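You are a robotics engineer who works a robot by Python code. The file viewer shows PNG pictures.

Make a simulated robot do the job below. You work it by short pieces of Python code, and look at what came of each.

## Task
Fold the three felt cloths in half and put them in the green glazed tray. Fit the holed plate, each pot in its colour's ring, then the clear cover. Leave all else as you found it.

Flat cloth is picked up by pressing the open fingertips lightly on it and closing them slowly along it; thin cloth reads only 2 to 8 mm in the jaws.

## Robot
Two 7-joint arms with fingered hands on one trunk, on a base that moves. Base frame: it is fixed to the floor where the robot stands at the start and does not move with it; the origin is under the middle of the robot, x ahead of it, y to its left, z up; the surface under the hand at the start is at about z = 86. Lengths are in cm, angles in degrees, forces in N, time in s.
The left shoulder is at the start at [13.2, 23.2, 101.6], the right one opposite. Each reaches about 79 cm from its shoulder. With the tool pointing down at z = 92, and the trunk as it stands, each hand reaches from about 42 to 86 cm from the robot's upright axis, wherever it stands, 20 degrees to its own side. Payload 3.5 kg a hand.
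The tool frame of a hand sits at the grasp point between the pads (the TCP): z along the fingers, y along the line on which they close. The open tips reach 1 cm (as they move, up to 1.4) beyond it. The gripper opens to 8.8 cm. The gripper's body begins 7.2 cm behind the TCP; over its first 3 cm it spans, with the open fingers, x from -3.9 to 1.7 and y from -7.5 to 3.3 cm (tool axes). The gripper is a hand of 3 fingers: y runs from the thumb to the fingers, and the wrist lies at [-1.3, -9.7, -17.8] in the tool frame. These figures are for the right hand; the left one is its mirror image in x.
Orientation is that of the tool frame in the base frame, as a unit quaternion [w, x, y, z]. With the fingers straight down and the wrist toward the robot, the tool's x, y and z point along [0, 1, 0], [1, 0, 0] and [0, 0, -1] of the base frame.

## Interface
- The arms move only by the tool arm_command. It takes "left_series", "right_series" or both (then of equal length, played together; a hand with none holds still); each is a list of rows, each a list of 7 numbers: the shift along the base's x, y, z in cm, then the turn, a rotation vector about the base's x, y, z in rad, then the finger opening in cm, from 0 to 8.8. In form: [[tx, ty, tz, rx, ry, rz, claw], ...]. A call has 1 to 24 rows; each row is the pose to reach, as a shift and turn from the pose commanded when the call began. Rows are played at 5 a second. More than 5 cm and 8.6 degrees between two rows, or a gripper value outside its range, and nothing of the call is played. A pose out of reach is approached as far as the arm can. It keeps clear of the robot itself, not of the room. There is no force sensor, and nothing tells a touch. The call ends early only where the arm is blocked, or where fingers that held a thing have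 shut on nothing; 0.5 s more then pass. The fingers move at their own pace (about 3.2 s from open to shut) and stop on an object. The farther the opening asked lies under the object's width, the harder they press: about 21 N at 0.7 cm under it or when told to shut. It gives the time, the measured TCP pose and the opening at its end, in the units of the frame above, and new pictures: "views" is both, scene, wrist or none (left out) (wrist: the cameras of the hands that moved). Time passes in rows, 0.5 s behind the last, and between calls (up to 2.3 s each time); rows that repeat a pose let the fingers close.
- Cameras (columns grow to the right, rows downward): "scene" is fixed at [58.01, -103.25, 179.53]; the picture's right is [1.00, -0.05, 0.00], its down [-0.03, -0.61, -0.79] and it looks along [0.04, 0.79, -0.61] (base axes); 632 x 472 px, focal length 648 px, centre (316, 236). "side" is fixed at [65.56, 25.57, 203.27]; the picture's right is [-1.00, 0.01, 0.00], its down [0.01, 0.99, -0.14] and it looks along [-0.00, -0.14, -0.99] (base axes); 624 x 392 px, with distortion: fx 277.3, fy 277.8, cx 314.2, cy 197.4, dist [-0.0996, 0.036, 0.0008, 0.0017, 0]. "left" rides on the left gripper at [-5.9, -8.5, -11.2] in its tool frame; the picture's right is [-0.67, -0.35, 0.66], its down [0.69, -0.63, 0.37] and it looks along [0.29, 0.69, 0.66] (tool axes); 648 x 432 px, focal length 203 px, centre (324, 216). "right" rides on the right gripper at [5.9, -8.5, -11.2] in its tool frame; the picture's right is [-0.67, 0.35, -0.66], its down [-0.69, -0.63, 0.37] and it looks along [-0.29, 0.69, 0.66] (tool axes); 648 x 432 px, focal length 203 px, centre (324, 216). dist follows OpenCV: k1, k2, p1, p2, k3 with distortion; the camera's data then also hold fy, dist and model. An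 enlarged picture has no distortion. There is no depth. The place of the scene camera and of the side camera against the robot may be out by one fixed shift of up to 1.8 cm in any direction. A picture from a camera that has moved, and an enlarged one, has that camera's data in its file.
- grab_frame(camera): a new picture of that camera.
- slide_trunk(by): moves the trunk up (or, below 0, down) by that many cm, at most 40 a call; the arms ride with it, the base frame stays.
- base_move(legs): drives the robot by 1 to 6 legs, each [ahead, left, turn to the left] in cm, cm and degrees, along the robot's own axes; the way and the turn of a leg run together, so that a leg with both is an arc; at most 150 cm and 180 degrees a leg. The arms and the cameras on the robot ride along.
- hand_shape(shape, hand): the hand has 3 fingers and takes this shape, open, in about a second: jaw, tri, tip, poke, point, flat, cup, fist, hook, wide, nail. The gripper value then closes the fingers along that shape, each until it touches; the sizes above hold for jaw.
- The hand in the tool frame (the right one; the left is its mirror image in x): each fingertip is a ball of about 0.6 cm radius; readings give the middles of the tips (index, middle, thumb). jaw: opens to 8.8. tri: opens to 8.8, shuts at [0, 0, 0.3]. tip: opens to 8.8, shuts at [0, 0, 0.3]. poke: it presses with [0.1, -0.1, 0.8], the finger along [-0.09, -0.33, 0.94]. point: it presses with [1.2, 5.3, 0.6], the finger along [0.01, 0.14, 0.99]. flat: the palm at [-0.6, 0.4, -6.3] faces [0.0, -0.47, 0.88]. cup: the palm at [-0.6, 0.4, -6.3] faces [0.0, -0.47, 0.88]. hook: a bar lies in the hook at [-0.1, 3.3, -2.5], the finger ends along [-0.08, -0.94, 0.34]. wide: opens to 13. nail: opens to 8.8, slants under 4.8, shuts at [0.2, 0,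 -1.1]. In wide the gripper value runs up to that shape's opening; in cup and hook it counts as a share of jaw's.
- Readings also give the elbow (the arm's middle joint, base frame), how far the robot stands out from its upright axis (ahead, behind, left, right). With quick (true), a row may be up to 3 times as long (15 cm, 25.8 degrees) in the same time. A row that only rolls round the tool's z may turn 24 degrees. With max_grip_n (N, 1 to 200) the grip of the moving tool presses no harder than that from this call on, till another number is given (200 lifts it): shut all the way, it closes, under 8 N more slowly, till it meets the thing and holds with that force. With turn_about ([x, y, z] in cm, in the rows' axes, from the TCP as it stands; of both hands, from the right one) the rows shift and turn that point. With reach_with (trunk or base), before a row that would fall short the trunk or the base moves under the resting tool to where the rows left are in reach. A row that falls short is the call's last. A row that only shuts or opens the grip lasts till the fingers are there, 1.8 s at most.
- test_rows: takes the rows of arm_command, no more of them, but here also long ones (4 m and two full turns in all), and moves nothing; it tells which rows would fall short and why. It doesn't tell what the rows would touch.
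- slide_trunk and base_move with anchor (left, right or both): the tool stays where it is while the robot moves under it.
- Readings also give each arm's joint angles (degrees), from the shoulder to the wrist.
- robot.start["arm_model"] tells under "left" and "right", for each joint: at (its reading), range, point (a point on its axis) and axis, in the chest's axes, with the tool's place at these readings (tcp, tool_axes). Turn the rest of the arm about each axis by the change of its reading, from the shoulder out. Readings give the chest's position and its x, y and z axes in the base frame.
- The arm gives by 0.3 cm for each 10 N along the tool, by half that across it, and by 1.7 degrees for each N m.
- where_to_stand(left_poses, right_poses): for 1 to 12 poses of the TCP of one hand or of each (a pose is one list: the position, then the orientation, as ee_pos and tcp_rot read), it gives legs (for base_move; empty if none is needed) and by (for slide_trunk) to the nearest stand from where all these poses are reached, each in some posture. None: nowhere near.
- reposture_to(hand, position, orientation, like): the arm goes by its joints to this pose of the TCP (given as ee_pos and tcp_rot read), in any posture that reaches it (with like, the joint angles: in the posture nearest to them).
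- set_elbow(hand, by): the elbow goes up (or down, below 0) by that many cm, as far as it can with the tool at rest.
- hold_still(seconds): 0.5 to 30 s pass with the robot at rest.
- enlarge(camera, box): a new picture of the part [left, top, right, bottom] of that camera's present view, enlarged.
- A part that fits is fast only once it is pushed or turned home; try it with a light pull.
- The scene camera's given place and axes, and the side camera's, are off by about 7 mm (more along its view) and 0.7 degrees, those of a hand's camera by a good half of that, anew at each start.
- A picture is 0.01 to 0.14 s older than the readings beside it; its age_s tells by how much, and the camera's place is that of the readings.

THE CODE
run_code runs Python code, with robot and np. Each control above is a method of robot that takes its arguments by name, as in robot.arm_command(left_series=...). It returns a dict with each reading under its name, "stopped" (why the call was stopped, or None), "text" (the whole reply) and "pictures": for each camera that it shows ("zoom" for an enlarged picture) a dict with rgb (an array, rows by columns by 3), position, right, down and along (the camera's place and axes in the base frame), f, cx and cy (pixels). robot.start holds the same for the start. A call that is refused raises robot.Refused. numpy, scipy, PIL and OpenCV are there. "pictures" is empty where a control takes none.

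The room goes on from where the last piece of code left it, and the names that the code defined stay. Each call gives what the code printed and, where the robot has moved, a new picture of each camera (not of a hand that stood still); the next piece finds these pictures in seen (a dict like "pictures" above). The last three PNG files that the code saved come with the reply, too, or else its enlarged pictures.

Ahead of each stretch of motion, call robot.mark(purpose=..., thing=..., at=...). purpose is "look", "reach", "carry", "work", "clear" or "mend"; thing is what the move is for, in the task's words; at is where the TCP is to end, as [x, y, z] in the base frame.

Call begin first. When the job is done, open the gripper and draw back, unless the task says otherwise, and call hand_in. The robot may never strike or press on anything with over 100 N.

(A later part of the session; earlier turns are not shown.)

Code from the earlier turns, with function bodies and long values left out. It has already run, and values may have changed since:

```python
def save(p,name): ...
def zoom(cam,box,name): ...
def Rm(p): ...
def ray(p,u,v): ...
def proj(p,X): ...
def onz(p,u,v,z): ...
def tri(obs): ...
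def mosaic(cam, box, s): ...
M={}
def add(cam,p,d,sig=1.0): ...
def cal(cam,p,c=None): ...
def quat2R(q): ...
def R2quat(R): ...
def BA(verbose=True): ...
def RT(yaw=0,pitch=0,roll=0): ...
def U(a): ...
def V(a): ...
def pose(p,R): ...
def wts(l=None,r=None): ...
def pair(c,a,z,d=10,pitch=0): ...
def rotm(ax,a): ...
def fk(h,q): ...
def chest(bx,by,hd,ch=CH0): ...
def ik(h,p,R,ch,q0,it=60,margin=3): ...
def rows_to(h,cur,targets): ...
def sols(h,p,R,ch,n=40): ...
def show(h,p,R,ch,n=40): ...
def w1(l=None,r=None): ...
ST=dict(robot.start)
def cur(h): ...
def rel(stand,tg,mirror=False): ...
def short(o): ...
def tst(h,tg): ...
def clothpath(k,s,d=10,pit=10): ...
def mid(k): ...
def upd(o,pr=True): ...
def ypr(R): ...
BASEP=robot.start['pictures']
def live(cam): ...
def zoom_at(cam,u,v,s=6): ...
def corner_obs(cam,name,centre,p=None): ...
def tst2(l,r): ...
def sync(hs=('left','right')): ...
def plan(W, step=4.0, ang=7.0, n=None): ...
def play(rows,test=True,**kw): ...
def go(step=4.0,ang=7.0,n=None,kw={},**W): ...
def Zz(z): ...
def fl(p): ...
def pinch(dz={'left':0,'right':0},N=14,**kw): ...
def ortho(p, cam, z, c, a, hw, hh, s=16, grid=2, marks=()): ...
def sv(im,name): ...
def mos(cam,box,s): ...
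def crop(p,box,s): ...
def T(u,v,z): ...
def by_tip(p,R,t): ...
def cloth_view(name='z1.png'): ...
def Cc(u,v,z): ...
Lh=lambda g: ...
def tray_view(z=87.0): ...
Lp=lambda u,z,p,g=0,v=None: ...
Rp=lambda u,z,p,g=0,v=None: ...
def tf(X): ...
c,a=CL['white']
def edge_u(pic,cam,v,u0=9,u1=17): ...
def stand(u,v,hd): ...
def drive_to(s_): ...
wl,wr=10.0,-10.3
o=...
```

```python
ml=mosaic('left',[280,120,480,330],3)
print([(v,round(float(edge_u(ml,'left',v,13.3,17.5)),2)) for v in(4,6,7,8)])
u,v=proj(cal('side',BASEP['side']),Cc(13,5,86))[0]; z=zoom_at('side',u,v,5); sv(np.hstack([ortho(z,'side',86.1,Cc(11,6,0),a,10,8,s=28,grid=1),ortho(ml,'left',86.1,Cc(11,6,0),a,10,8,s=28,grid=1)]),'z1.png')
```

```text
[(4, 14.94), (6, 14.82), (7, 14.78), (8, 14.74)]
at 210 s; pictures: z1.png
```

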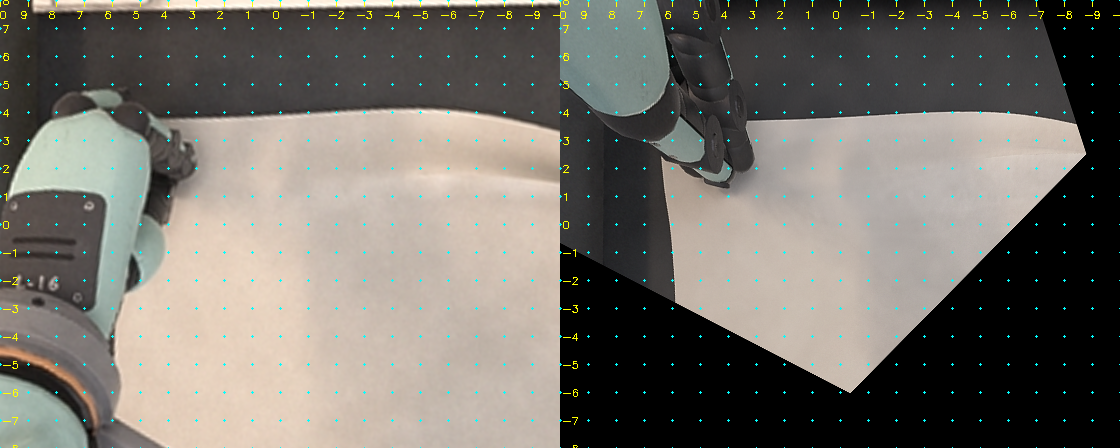

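```python
wl=9.6
robot.mark(purpose='mend',thing='white felt cloth',at=fl(Cc(14.4,wl,87)))
o=go(left=[(Cc(12.9,9.9,87.9),RT(a,1),0.8),(Cc(12.9,wl,88.1),RT(a,-0.3),3.1),(Cc(12.9,wl,88.0),RT(a,-0.3),3.1),(Cc(12.9,wl,86.7),RT(a,-0.3),3.1)],n=[2,5,1,3],kw=dict(test=False))
if o and not o['stopped']:
    o=go(left=[(Cc(14.35,wl,86.6),RT(a,0.8),0),(Cc(14.35,wl,86.6),RT(a,0.8),0)],n=[13,2],kw=dict(test=False))
save(zoom_at('left',335,255,4),'z1.png'); save(zoom_at('scene',272,165,6),'z3.png')
```

```text
t 213.1 stopped None base [0.75, 14.94, 8.7] chest [7.64, 15.76, 101.06]
  left [51.71, 56.98, 87.0] ypr [ 9.8  0.2 -0. ] g 3.17 elbow [16.6, 69.4, 99.7] q [53.2, 85.7, -21.5, 114.4, 92.6, -86.8, 69.7]
  right [54.89, 37.33, 87.01] ypr [ 9.7  2.3 -0.2] g 0.32 elbow [44.4, 5.7, 107.6] q [121.5, 16.8, -83.1, 78.8, 93.5, -98.2, 121.0]
   ["left joints allow a turn about the tool's z of: [100.0, -70.0]"]
    left rows 11 cmd [51.69 56.94 86.7 ] err [0.02 0.04 0.3 ] tips [[-0.55, 2.13, 0.29], [0.8, 2.11, 0.29], [-0.02, -2.16, 0.2]]
t 217.0 stopped None base [0.75, 14.93, 8.7] chest [7.65, 15.72, 101.04]
  left [53.11, 57.17, 86.93] ypr [ 9.8  0.9 -0.2] g 0.0 elbow [17.6, 69.1, 98.9] q [55.0, 83.3, -22.5, 111.8, 91.1, -87.0, 68.4]
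  right [54.89, 37.34, 87.02] ypr [ 9.7  2.3 -0.2] g 0.32 elbow [44.4, 5.7, 107.6] q [121.6, 16.7, -83.1, 78.7, 93.5, -98.2, 120.9]
   ["left joints allow a turn about the tool's z of: [110.0, -70.0]"]
    left rows 15 cmd [53.12 57.19 86.6 ] err [-0.01 -0.02  0.33] tips [[-0.48, 0.01, 0.17], [0.98, 0.28, 0.25], [0.22, 0.25, 0.17]]
at 217 s; pictures: scene, left, side, z1.png, z3.png
```

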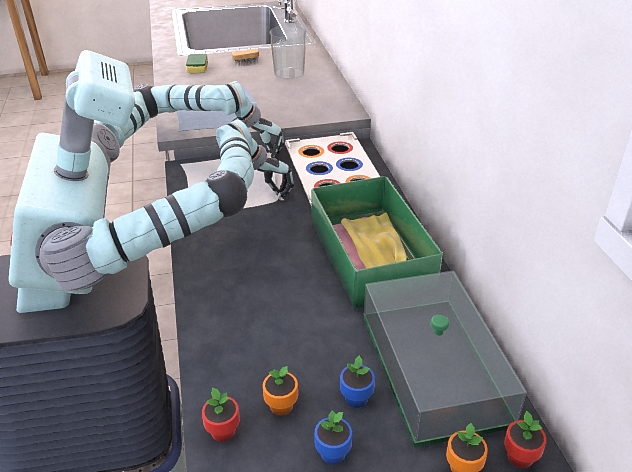

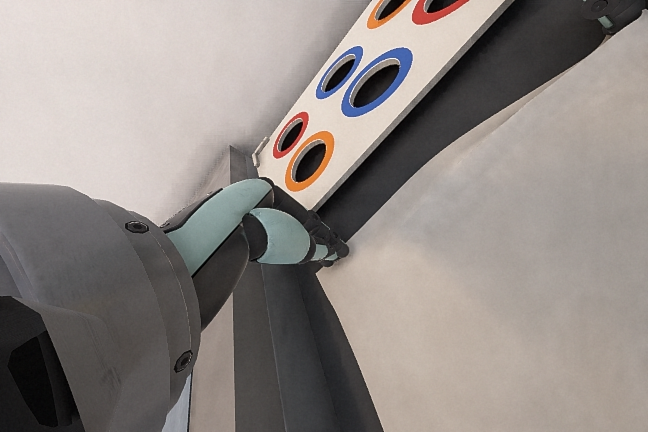

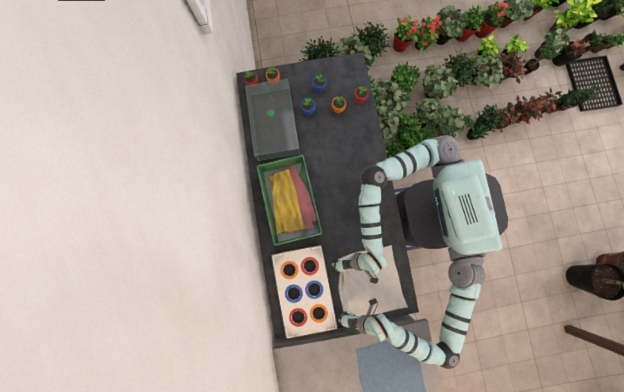

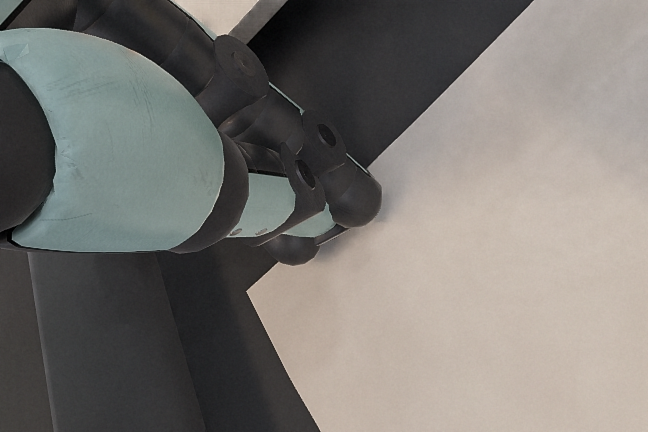

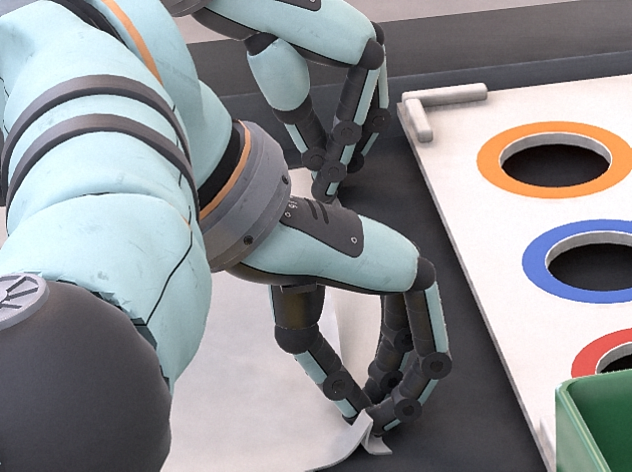

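```python
Rm8=RT(a,-10); FT2=np.array([0.2,2.5,0.32])
lp=by_tip(Cc(14.2,9.8,86.5),Rm8,FT2)
robot.mark(purpose='mend',thing='white felt cloth',at=fl(lp))
o=go(left=[(Cc(14.0,wl,87.9),RT(a,-2),0.8),(lp+Zz(1.0),Rm8,3.8),(lp,Rm8,3.8)],n=[2,6,3],kw=dict(test=False))
if o and not o['stopped']:
    o=go(right=[(Cc(13.2,wr+0.3,89.5),RT(a,3),0),(Cc(15.5,wr+1.6,94.5),RT(a,6),0)],n=[3,4])
def wv(cc=None):
    ml=mosaic('left',[280,60,620,432],2)
    u,v=proj(cal('side',BASEP['side']),Cc(8,3,86))[0]; z=zoom_at('side',u,v,4); sv(np.hstack([ortho(z,'side',86.1,Cc(8,3,0),a,13,11,s=22,grid=1),ortho(ml,'left',86.1,Cc(8,3,0),a,13,11,s=22,grid=1)]),'z1.png')
    save(zoom_at('left',345,255,2.6),'z2.png'); save(zoom_at('scene',265,172,5),'z3.png')
wv()
```

```text
t 219.6 stopped None base [0.75, 14.93, 8.7] chest [7.67, 15.79, 101.05]
  left [50.65, 56.81, 87.45] ypr [ 9.8 -9.6 -0.2] g 3.6 elbow [18.3, 68.9, 100.59] q [61.7, 84.8, -27.2, 109.3, 105.6, -97.6, 70.3]
  right [54.9, 37.35, 87.02] ypr [ 9.7  2.3 -0.2] g 0.32 elbow [44.4, 5.7, 107.6] q [121.6, 16.8, -83.1, 78.8, 93.6, -98.2, 121.0]
   ["left joints allow a turn about the tool's z of: [90.0, -70.0]"]
    left rows 11 cmd [50.6  56.75 87.25] err [0.05 0.06 0.2 ] tips [[-0.47, 2.44, 0.27], [1.05, 2.53, 0.35], [0.01, -2.52, 0.33]]
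t 221.5 stopped None base [0.75, 14.93, 8.7] chest [7.77, 15.84, 101.03]
  left [50.68, 56.81, 87.44] ypr [ 9.8 -9.5 -0.2] g 3.74 elbow [18.3, 68.9, 100.59] q [61.6, 85.0, -27.0, 109.6, 105.6, -97.5, 70.3]
  right [57.48, 39.5, 94.57] ypr [ 9.7  5.9 -0.3] g 0.29 elbow [42.7, 7.7, 110.5] q [127.7, 14.0, -78.7, 67.0, 96.0, -100.1, 112.5]
   ["right joints allow a turn about the tool's z of: [10.0, -100.0]"]
    right rows 7 cmd [57.38 39.35 94.5 ] err [0.1  0.15 0.07] tips [[0.73, 0.39, 0.17], [-0.93, 0.4, 0.11], [0.11, -0.19, 0.05]]
at 222 s; pictures: scene, right, left, side, z1.png, z2.png, z3.png
```

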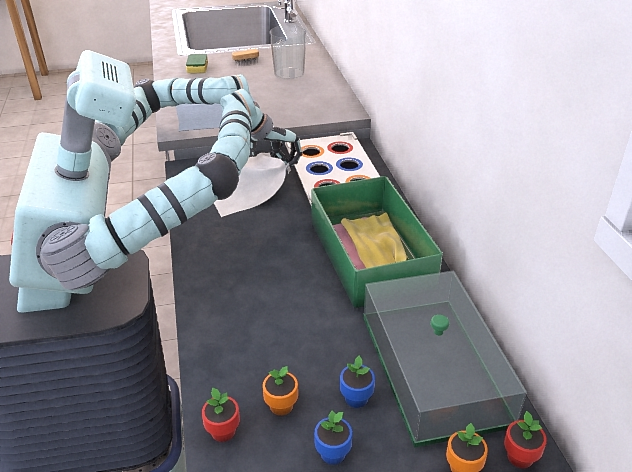

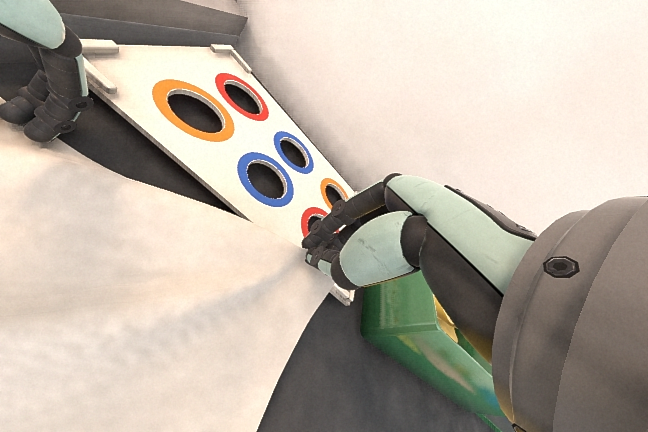

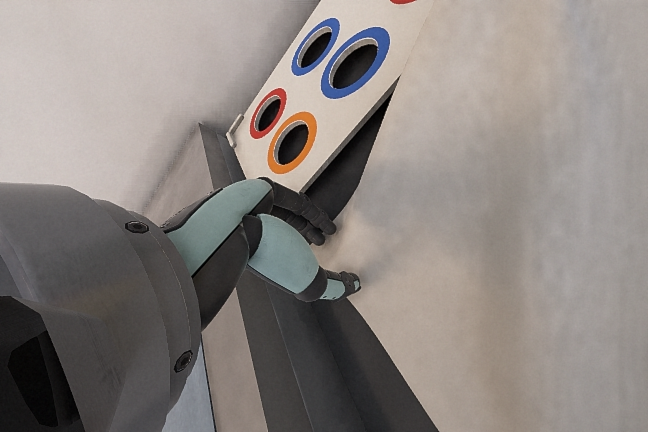

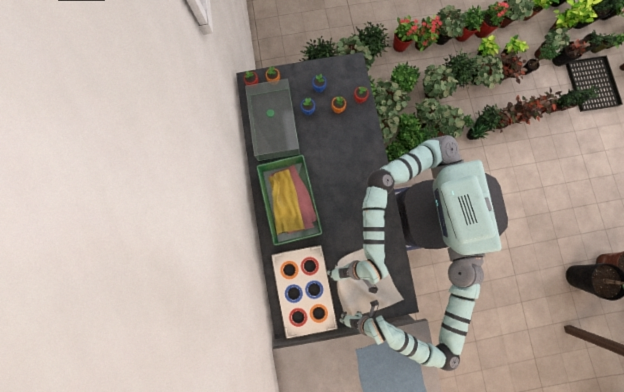

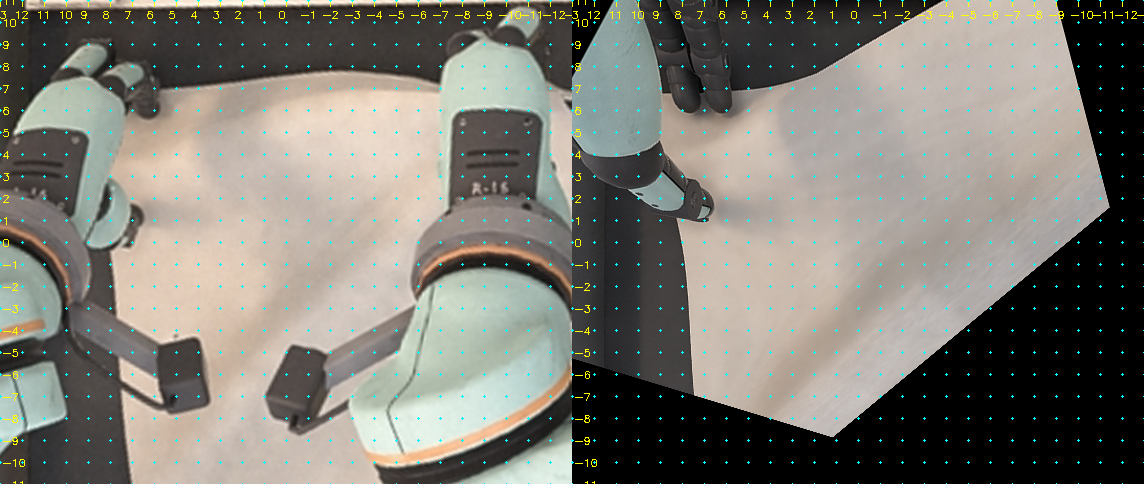

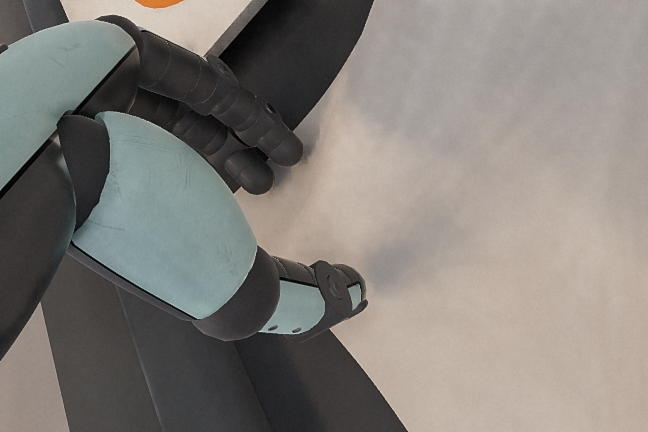

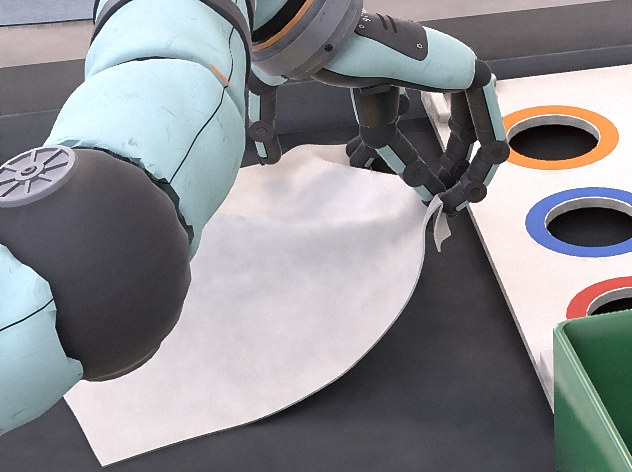

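```python
print(ST['left_fingertips'],ST['left_gripper_width'])
wv()
```

```text
[[-0.5, 2.48, 0.26], [0.85, 2.47, 0.32], [0.03, -2.6, 0.27]] 3.74
at 222 s; pictures: z1.png, z2.png, z3.png
```

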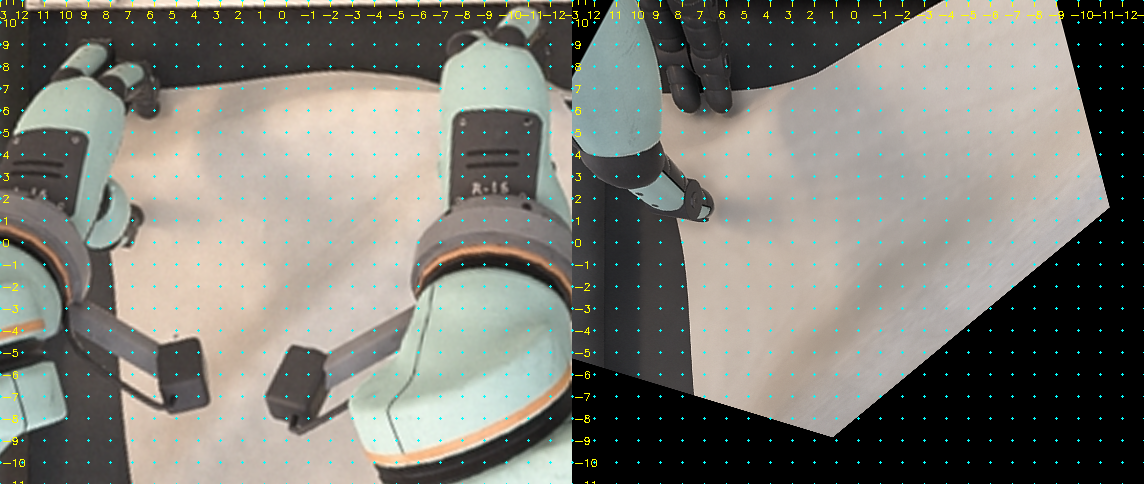

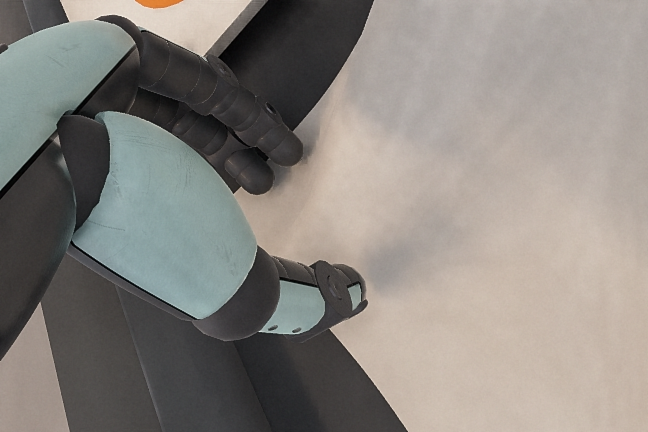

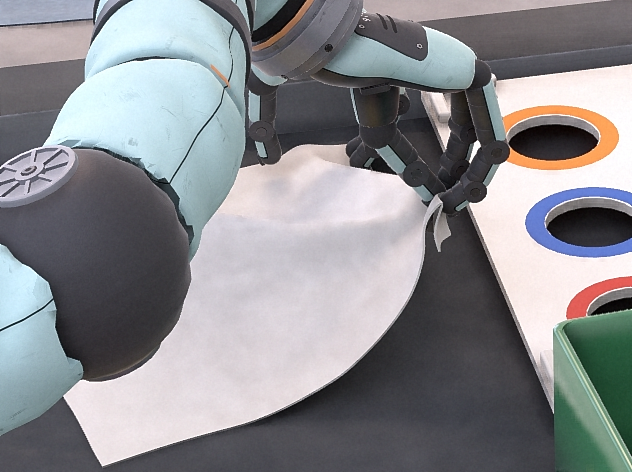

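```python
robot.mark(purpose="reach",thing="white felt cloth, far left corner",at=[float(x) for x in Cc(13.4,9.5,86.7)])
o=go(left=[(Cc(11.7,9.5,86.8),RT(a,2),3.8),(Cc(12.4,9.5,86.72),RT(a,2),2.0),(Cc(13.3,9.5,86.7),RT(a,2),0.0),(Cc(13.3,9.5,86.7),RT(a,2),0.0)],n=[3,6,7,2])
wv()
```

```text
t 226.6 stopped None base [0.75, 14.93, 8.7] chest [7.76, 15.82, 101.03]
  left [52.13, 56.93, 86.86] ypr [ 9.7  1.9 -0.1] g 0.0 elbow [16.3, 69.4, 99.8] q [52.7, 86.3, -21.9, 115.2, 90.0, -84.1, 69.8]
  right [57.43, 39.46, 94.54] ypr [ 9.7  5.9 -0.3] g 0.29 elbow [42.7, 7.6, 110.5] q [127.7, 14.1, -78.7, 67.2, 96.0, -100.1, 112.6]
   ["left joints allow a turn about the tool's z of: [110.0, -50.0]"]
    left rows 18 cmd [52.1  56.91 86.7 ] err [0.03 0.02 0.16] tips [[-0.45, -0.46, 0.13], [0.97, -0.36, 0.17], [0.2, -0.43, -0.05]]
at 227 s; pictures: scene, left, side, z1.png, z2.png, z3.png
```

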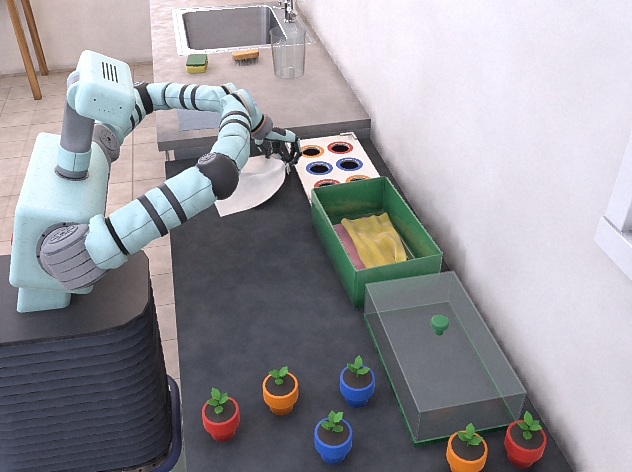

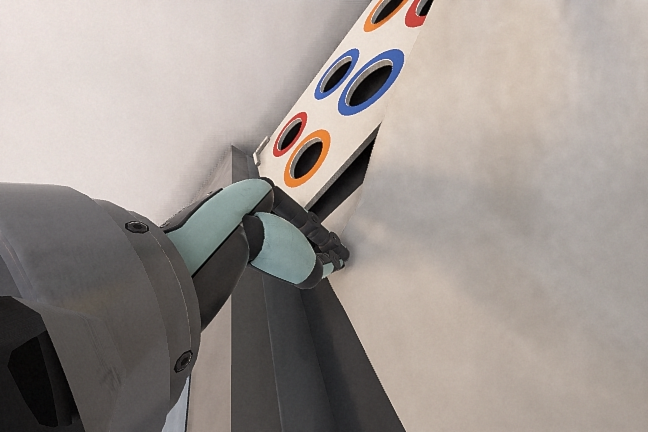

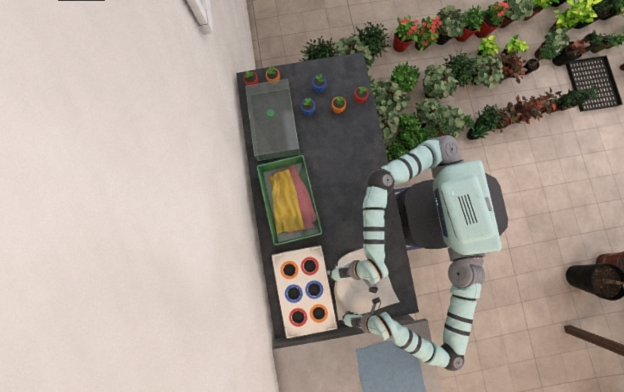

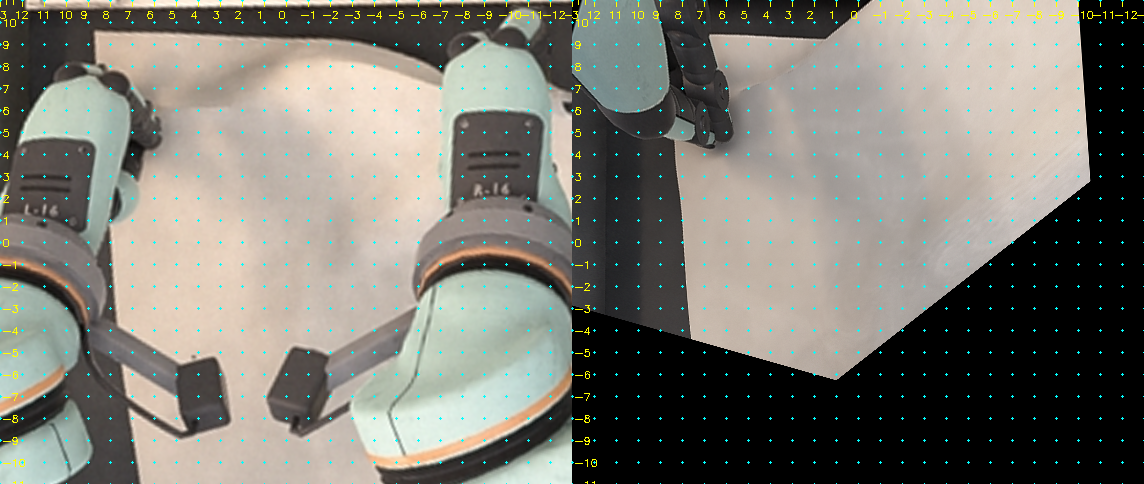

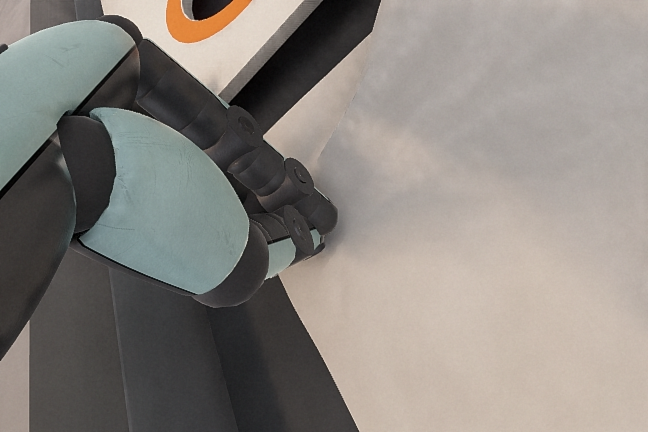

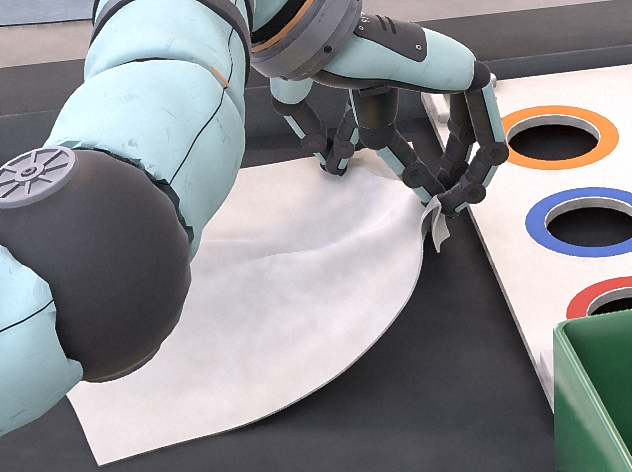

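```python
robot.mark(purpose="mend",thing="white felt cloth, far left corner",at=[float(x) for x in Cc(10.9,9.6,87.2)])
o=go(left=[(Cc(13.4,9.5,88.1),RT(a,-2),0.6),(Cc(14.2,9.5,88.2),RT(a,-10),3.8),(Cc(14.25,9.5,87.2),RT(a,-10),3.8),(Cc(10.9,9.6,87.2),RT(a,-10),3.8)],n=[2,6,3,8])
wv()
```

```text
t 230.9 stopped None base [0.74, 14.93, 8.7] chest [7.82, 15.85, 100.99]
  left [49.89, 56.69, 87.44] ypr [ 9.7 -9.2 -0.1] g 3.67 elbow [17.5, 69.1, 100.9] q [59.8, 86.6, -25.8, 111.8, 105.6, -96.5, 71.0]
  right [57.42, 39.47, 94.55] ypr [ 9.7  5.9 -0.3] g 0.29 elbow [42.7, 7.6, 110.5] q [127.8, 14.2, -78.7, 67.4, 96.1, -100.3, 112.8]
   ["left joints allow a turn about the tool's z of: [90.0, -40.0]"]
    left rows 19 cmd [49.72 56.6  87.2 ] err [0.17 0.09 0.24] tips [[-0.48, 2.68, 0.3], [0.86, 1.98, 0.3], [0.06, -2.58, 0.36]]
at 231 s; pictures: scene, left, side, z1.png, z2.png, z3.png
```

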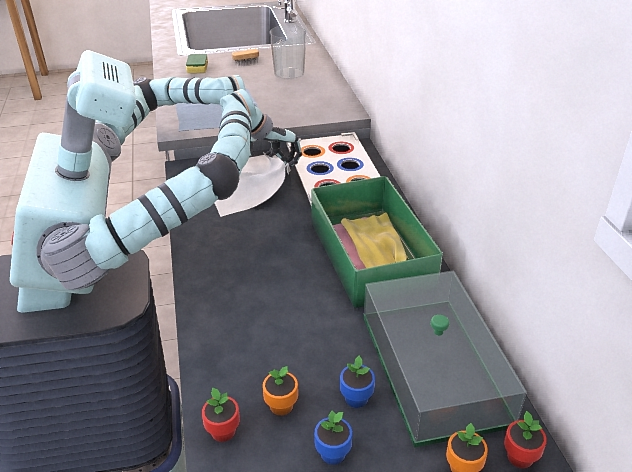

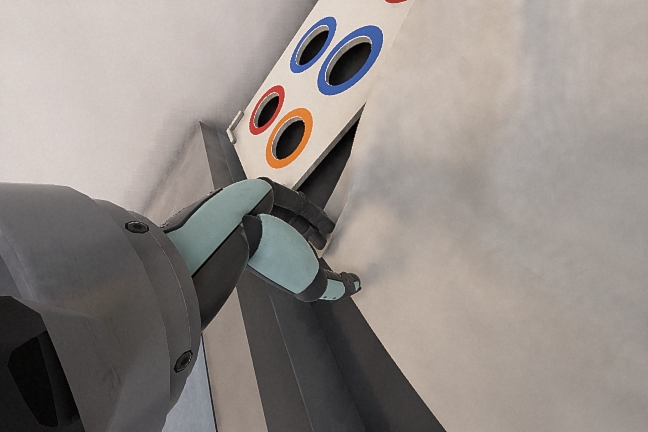

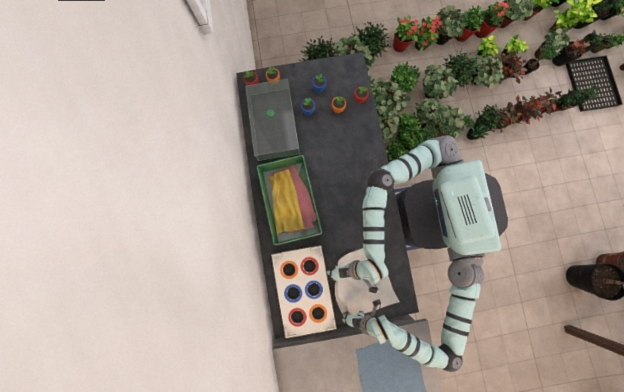

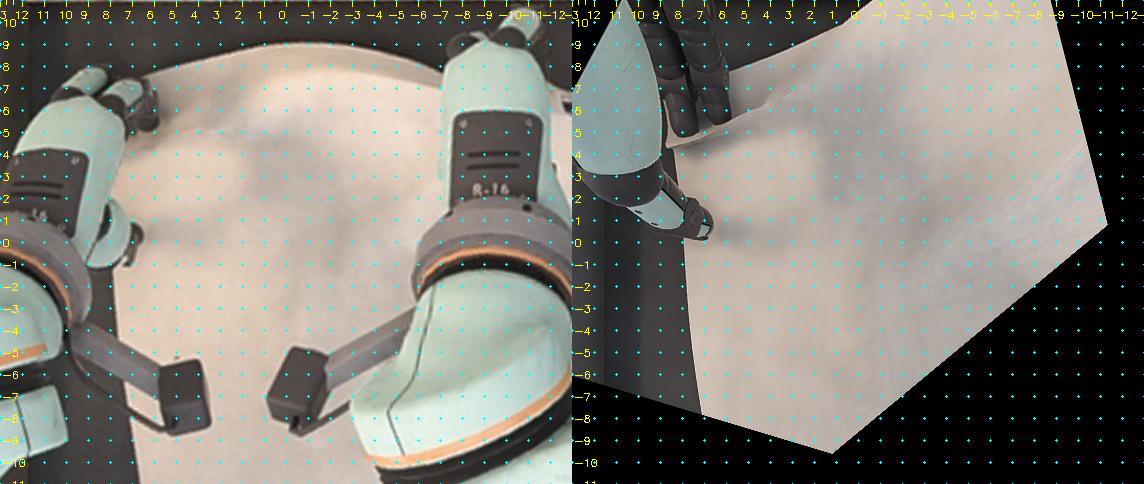

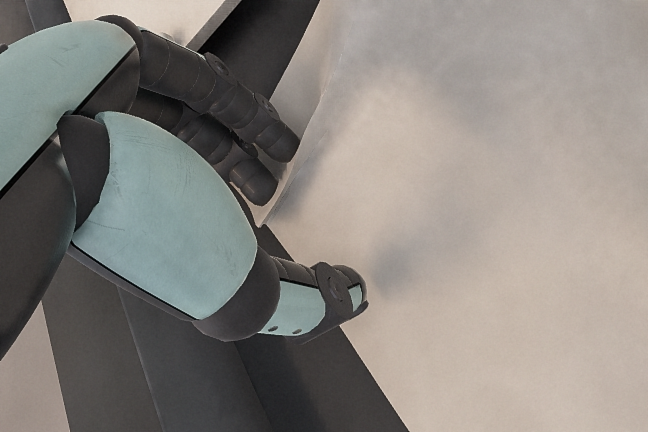

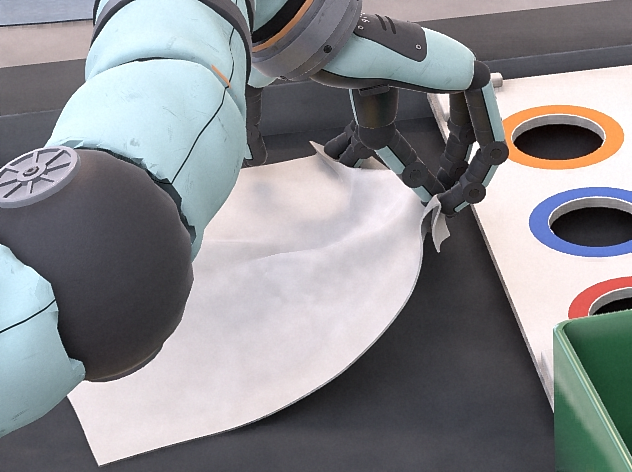

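```python
robot.mark(purpose="reach",thing="white felt cloth, far left corner",at=[float(x) for x in Cc(12.3,9.6,86.75)])
o=go(left=[(Cc(11.1,9.6,86.92),RT(a,-5),3.0),(Cc(11.7,9.6,86.8),RT(a,-2.5),1.5),(Cc(12.3,9.6,86.75),RT(a,-1),0.0),(Cc(12.3,9.6,86.75),RT(a,-1),0.0)],n=[3,4,5,2])
wv()
```

```text
t 234.2 stopped None base [0.74, 14.93, 8.7] chest [7.82, 15.84, 100.99]
  left [51.23, 56.93, 87.01] ypr [ 9.5 -0.8  0.1] g 0.04 elbow [16.2, 69.5, 100.3] q [53.3, 87.2, -21.8, 115.1, 94.3, -86.7, 69.8]
  right [57.47, 39.47, 94.5] ypr [ 9.7  5.8 -0.3] g 0.29 elbow [42.7, 7.6, 110.4] q [127.7, 14.1, -78.7, 67.2, 96.0, -100.2, 112.7]
   ["left joints allow a turn about the tool's z of: [100.0, -50.0]"]
    left rows 14 cmd [51.1  56.84 86.75] err [0.13 0.09 0.26] tips [[-0.54, 1.04, 0.34], [0.91, 0.74, 0.35], [-0.06, -0.07, 0.19]]
at 235 s; pictures: scene, left, side, z1.png, z2.png, z3.png
```

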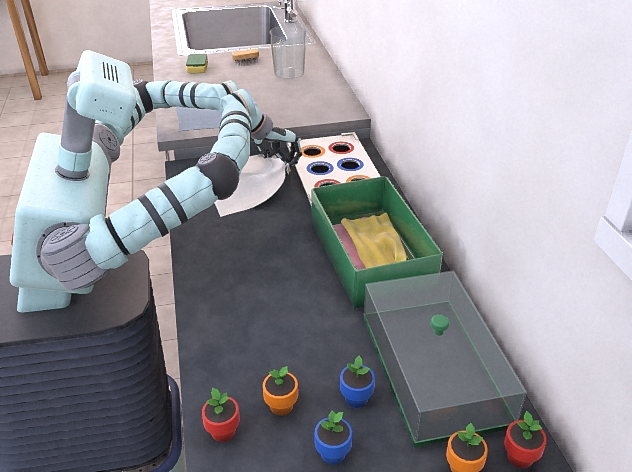

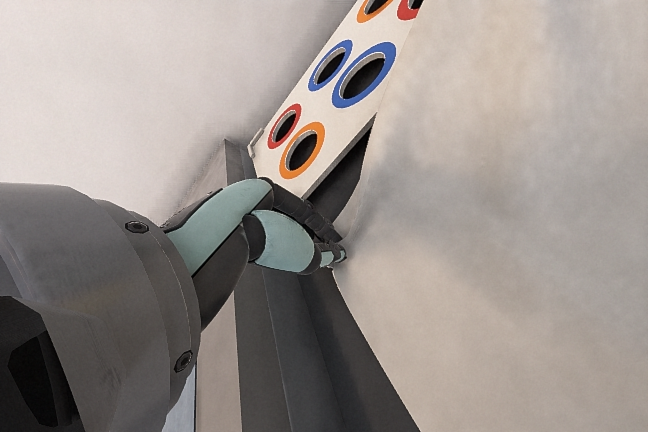

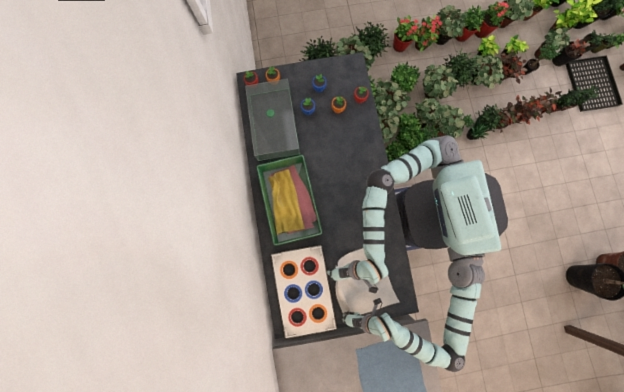

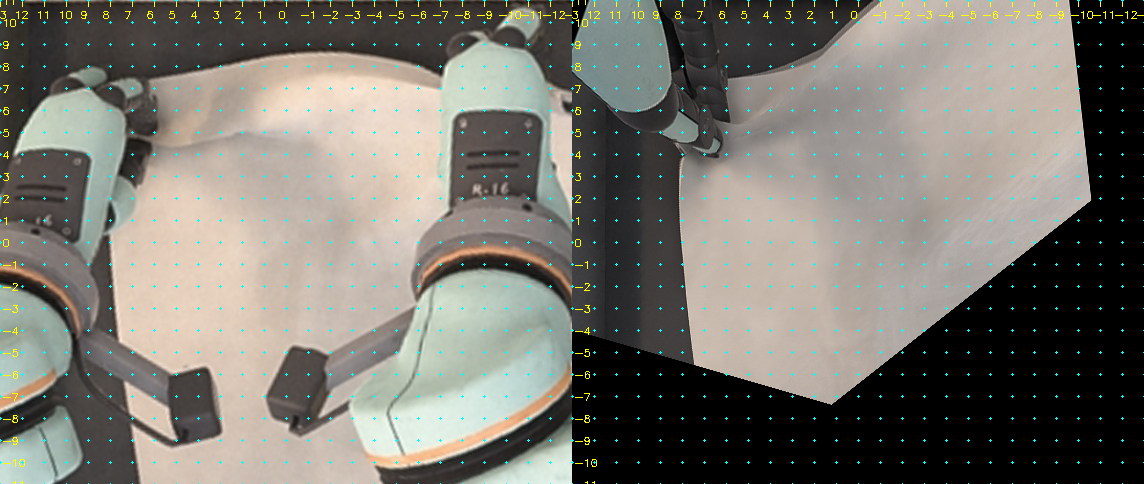

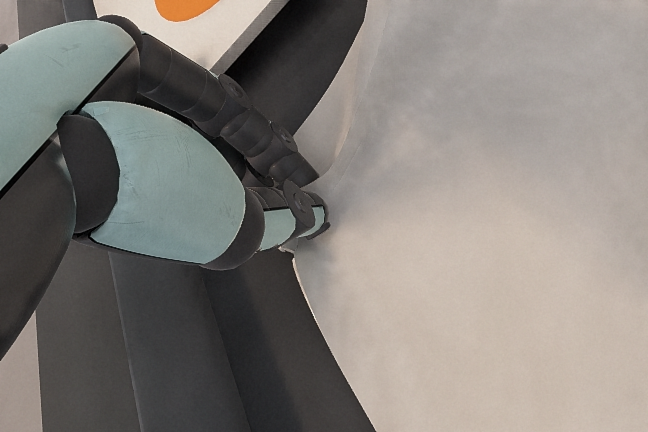

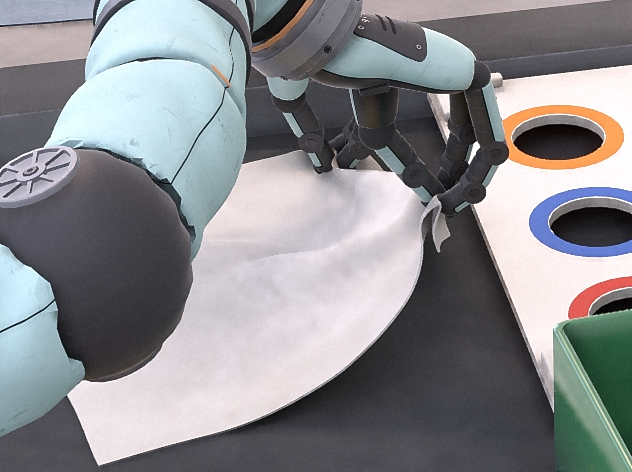

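```python
robot.mark(purpose="carry",thing="white felt cloth",at=[float(x) for x in Cc(12,0,101)])
o=go(left=[(Cc(12.4,9.6,89.5),RT(a,2),0),(Cc(12,9.6,101),RT(a,14),0)],right=[(Cc(15.0,-8.9,95.2),RT(a,7),0),(Cc(12,-9.6,101),RT(a,14),0)],n=[3,6])
save(zoom_at('left',345,255,2.0),'z1.png'); save(zoom_at('right',303,255,2.0),'z2.png'); save(zoom_at('scene',265,150,4),'z3.png')
```

```text
t 237.2 stopped None base [0.75, 14.93, 8.7] chest [7.8, 15.89, 100.99]
  left [50.91, 56.87, 100.97] ypr [ 9.8 14.2  0.1] g 0.0 elbow [13.7, 69.3, 106.19] q [60.1, 97.7, -12.6, 118.0, 99.3, -85.4, 71.2]
  right [54.17, 37.98, 101.06] ypr [ 9.9 14.  -0.2] g 0.0 elbow [41.9, 5.5, 115.2] q [135.4, 20.0, -78.6, 80.2, 98.9, -107.2, 123.2]
   ["left joints allow a turn about the tool's z of: [100.0, -60.0]", "right joints allow a turn about the tool's z of: [20.0, -120.0]"]
    left rows 9 cmd [ 50.8   56.79 101.  ] err [ 0.11  0.08 -0.03] tips [[-0.46, 0.96, 0.15], [0.97, 0.23, 0.2], [-0.23, 0.01, 0.16]]
    right rows 9 cmd [ 54.09  37.87 101.  ] err [0.08 0.11 0.06] tips [[0.71, 0.41, 0.28], [-0.94, 0.44, 0.23], [0.0, -0.25, -0.05]]
at 238 s; pictures: scene, right, left, side, z1.png, z2.png, z3.png
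```

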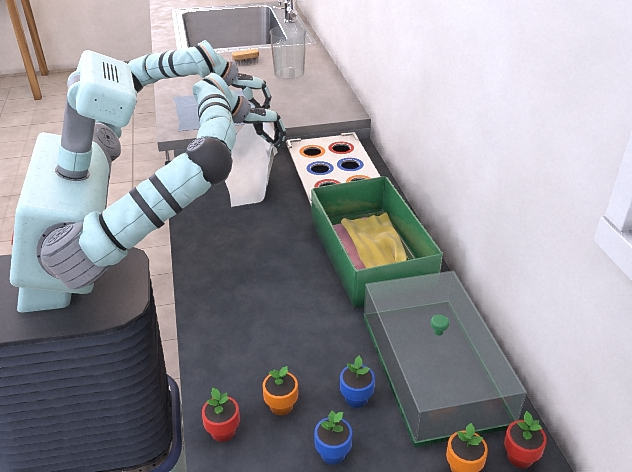

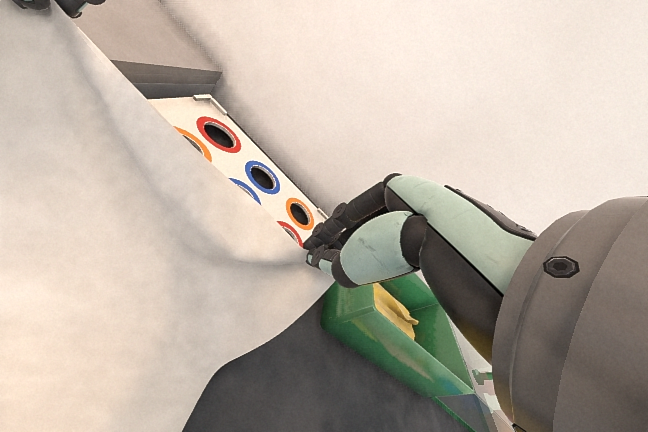

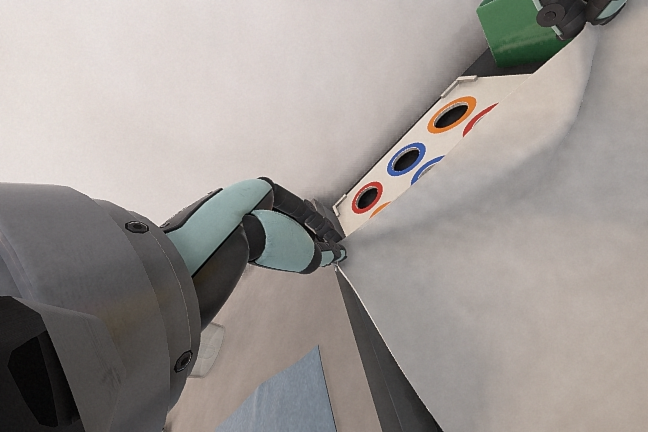

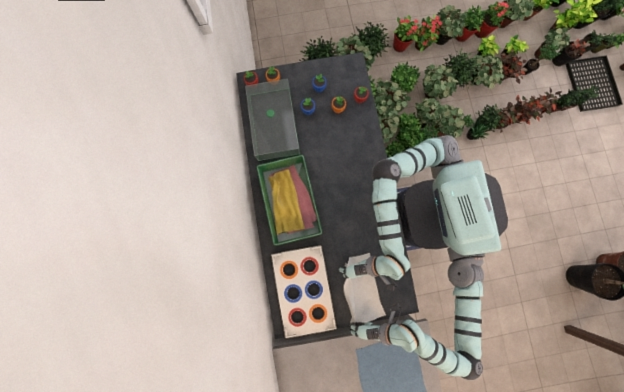

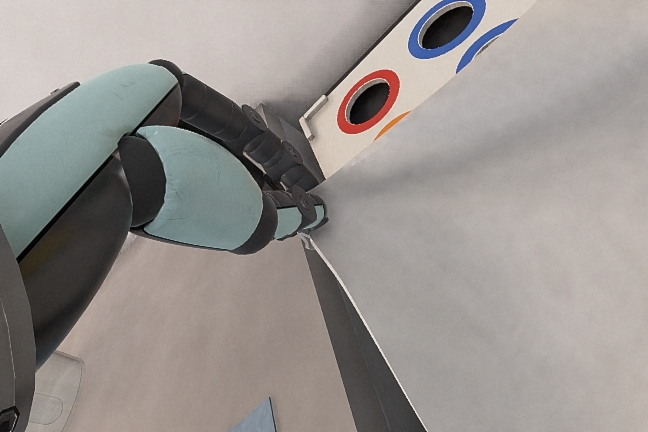

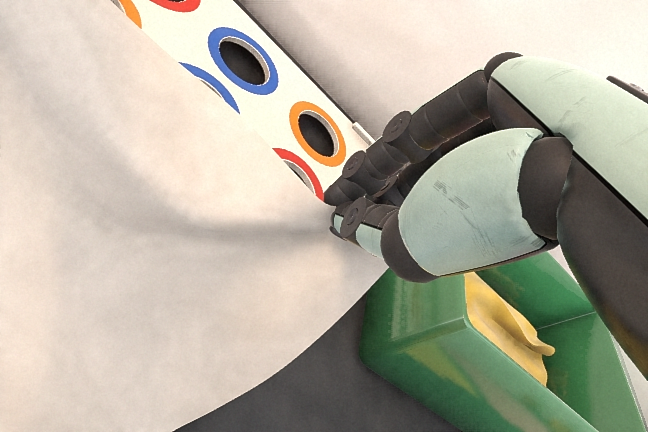

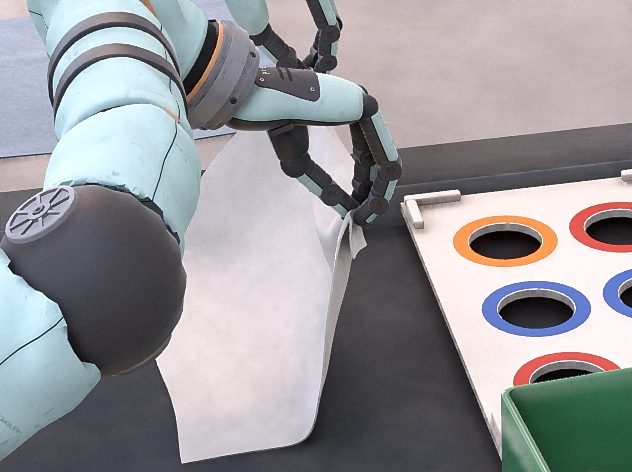

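```python
vl,vr=10.1,-9.5
def both(p,yaw,pitch,g=0,hs=9.8): return (p+hs*V(yaw),RT(yaw,pitch),g),(p-hs*V(yaw),RT(yaw,pitch),g)
w1=both(Cc(11.5,-2.5,112.5),10,25,hs=9.7); w2=both(np.array([57.5,27,120.6]),12,32)
robot.mark(purpose="carry",thing="white felt cloth",at=[float(x) for x in T(-11,0.3,120.8)])
o=go(left=[w1[0],w2[0],Lp(-11,120.8,33)],right=[w1[1],w2[1],Rp(-11,120.8,33)],n=[5,7,8])
o=robot.hold_still(seconds=0.5) if False else o
save(mosaic('scene',[200,20,420,260],3),'z1.png'); save(mosaic('side',[250,130,400,270],4),'z2.png')
```

```text
t 242.9 stopped None base [0.75, 14.93, 8.7] chest [7.91, 15.61, 101.03]
  left [62.3, 18.96, 120.68] ypr [13.6 33.3  0.2] g 0.0 elbow [36.6, 40.1, 116.8] q [134.0, 28.0, -54.3, 75.7, 83.3, -125.9, 109.9]
  right [66.95, -0.04, 120.81] ypr [13.3 33.2  0.2] g 0.0 elbow [37.0, -25.6, 114.4] q [123.1, 81.6, -56.6, 97.7, 93.5, -84.6, 68.9]
   ["left joints allow a turn about the tool's z of: [110.0, -40.0]", "right joints allow a turn about the tool's z of: [80.0, -110.0]"]
    left rows 20 cmd [ 62.24  18.89 120.8 ] err [ 0.06  0.07 -0.12] tips [[-0.53, 1.1, 0.21], [0.88, 0.13, 0.12], [-0.23, 0.01, 0.16]]
    right rows 20 cmd [ 66.85  -0.16 120.8 ] err [0.1  0.12 0.01] tips [[0.71, 0.41, 0.28], [-0.94, 0.44, 0.23], [0.0, -0.25, -0.05]]
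at 244 s; pictures: scene, right, left, side, z1.png, z2.png
```

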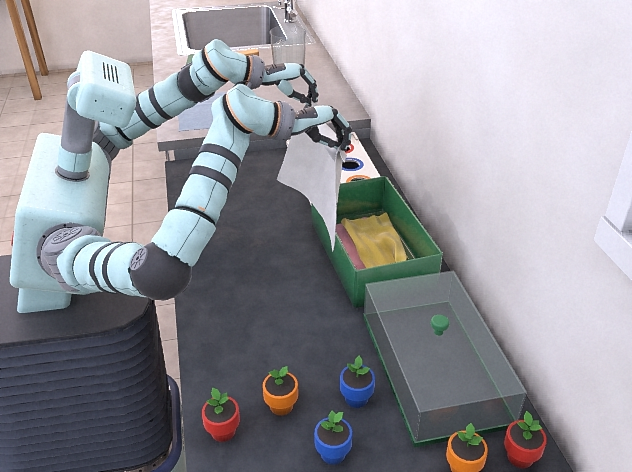

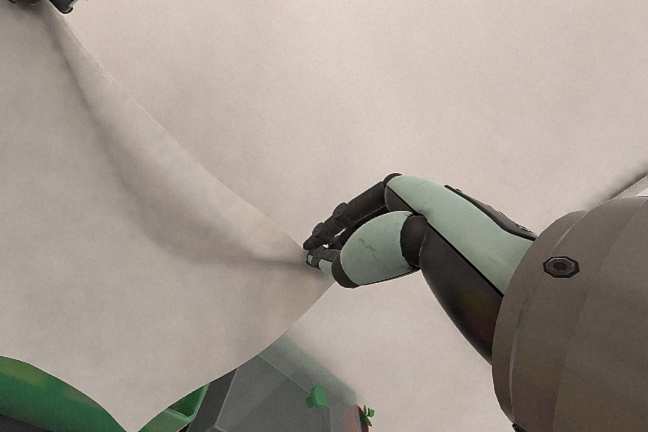

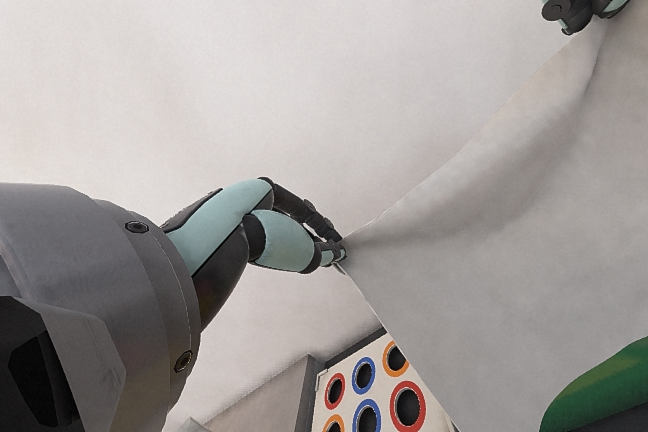

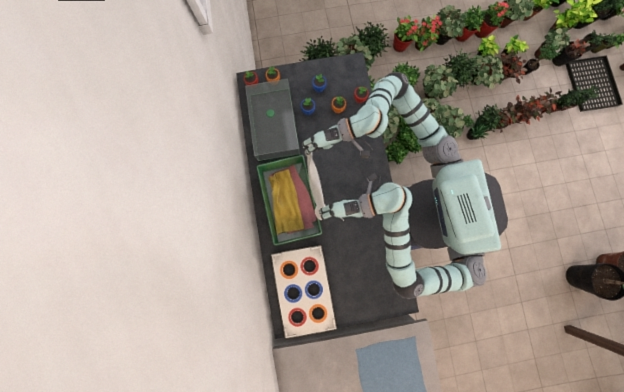

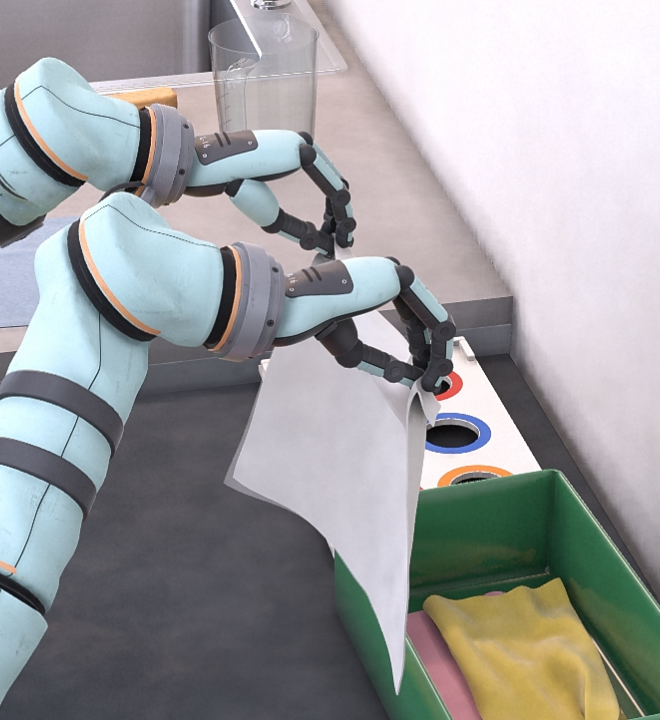

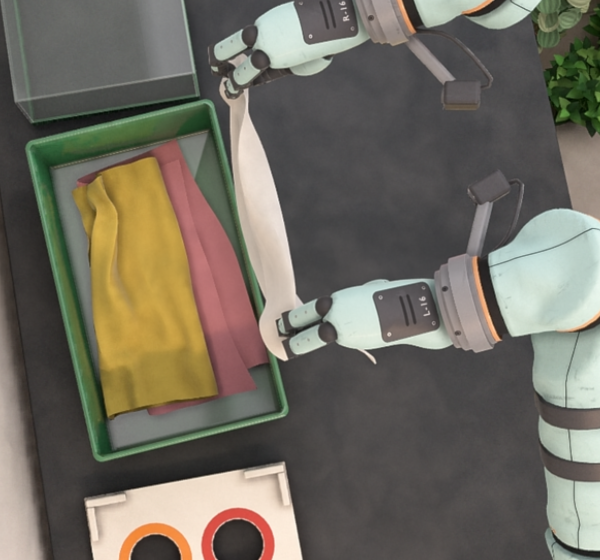

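```python
ms=mosaic('scene',[260,80,380,260],4); mz=mosaic('side',[290,135,370,235],6); ml=live('left'); mr=live('right')
save(ms,'z1.png'); save(mz,'z2.png')
```

```text
at 244 s; pictures: z1.png, z2.png
```

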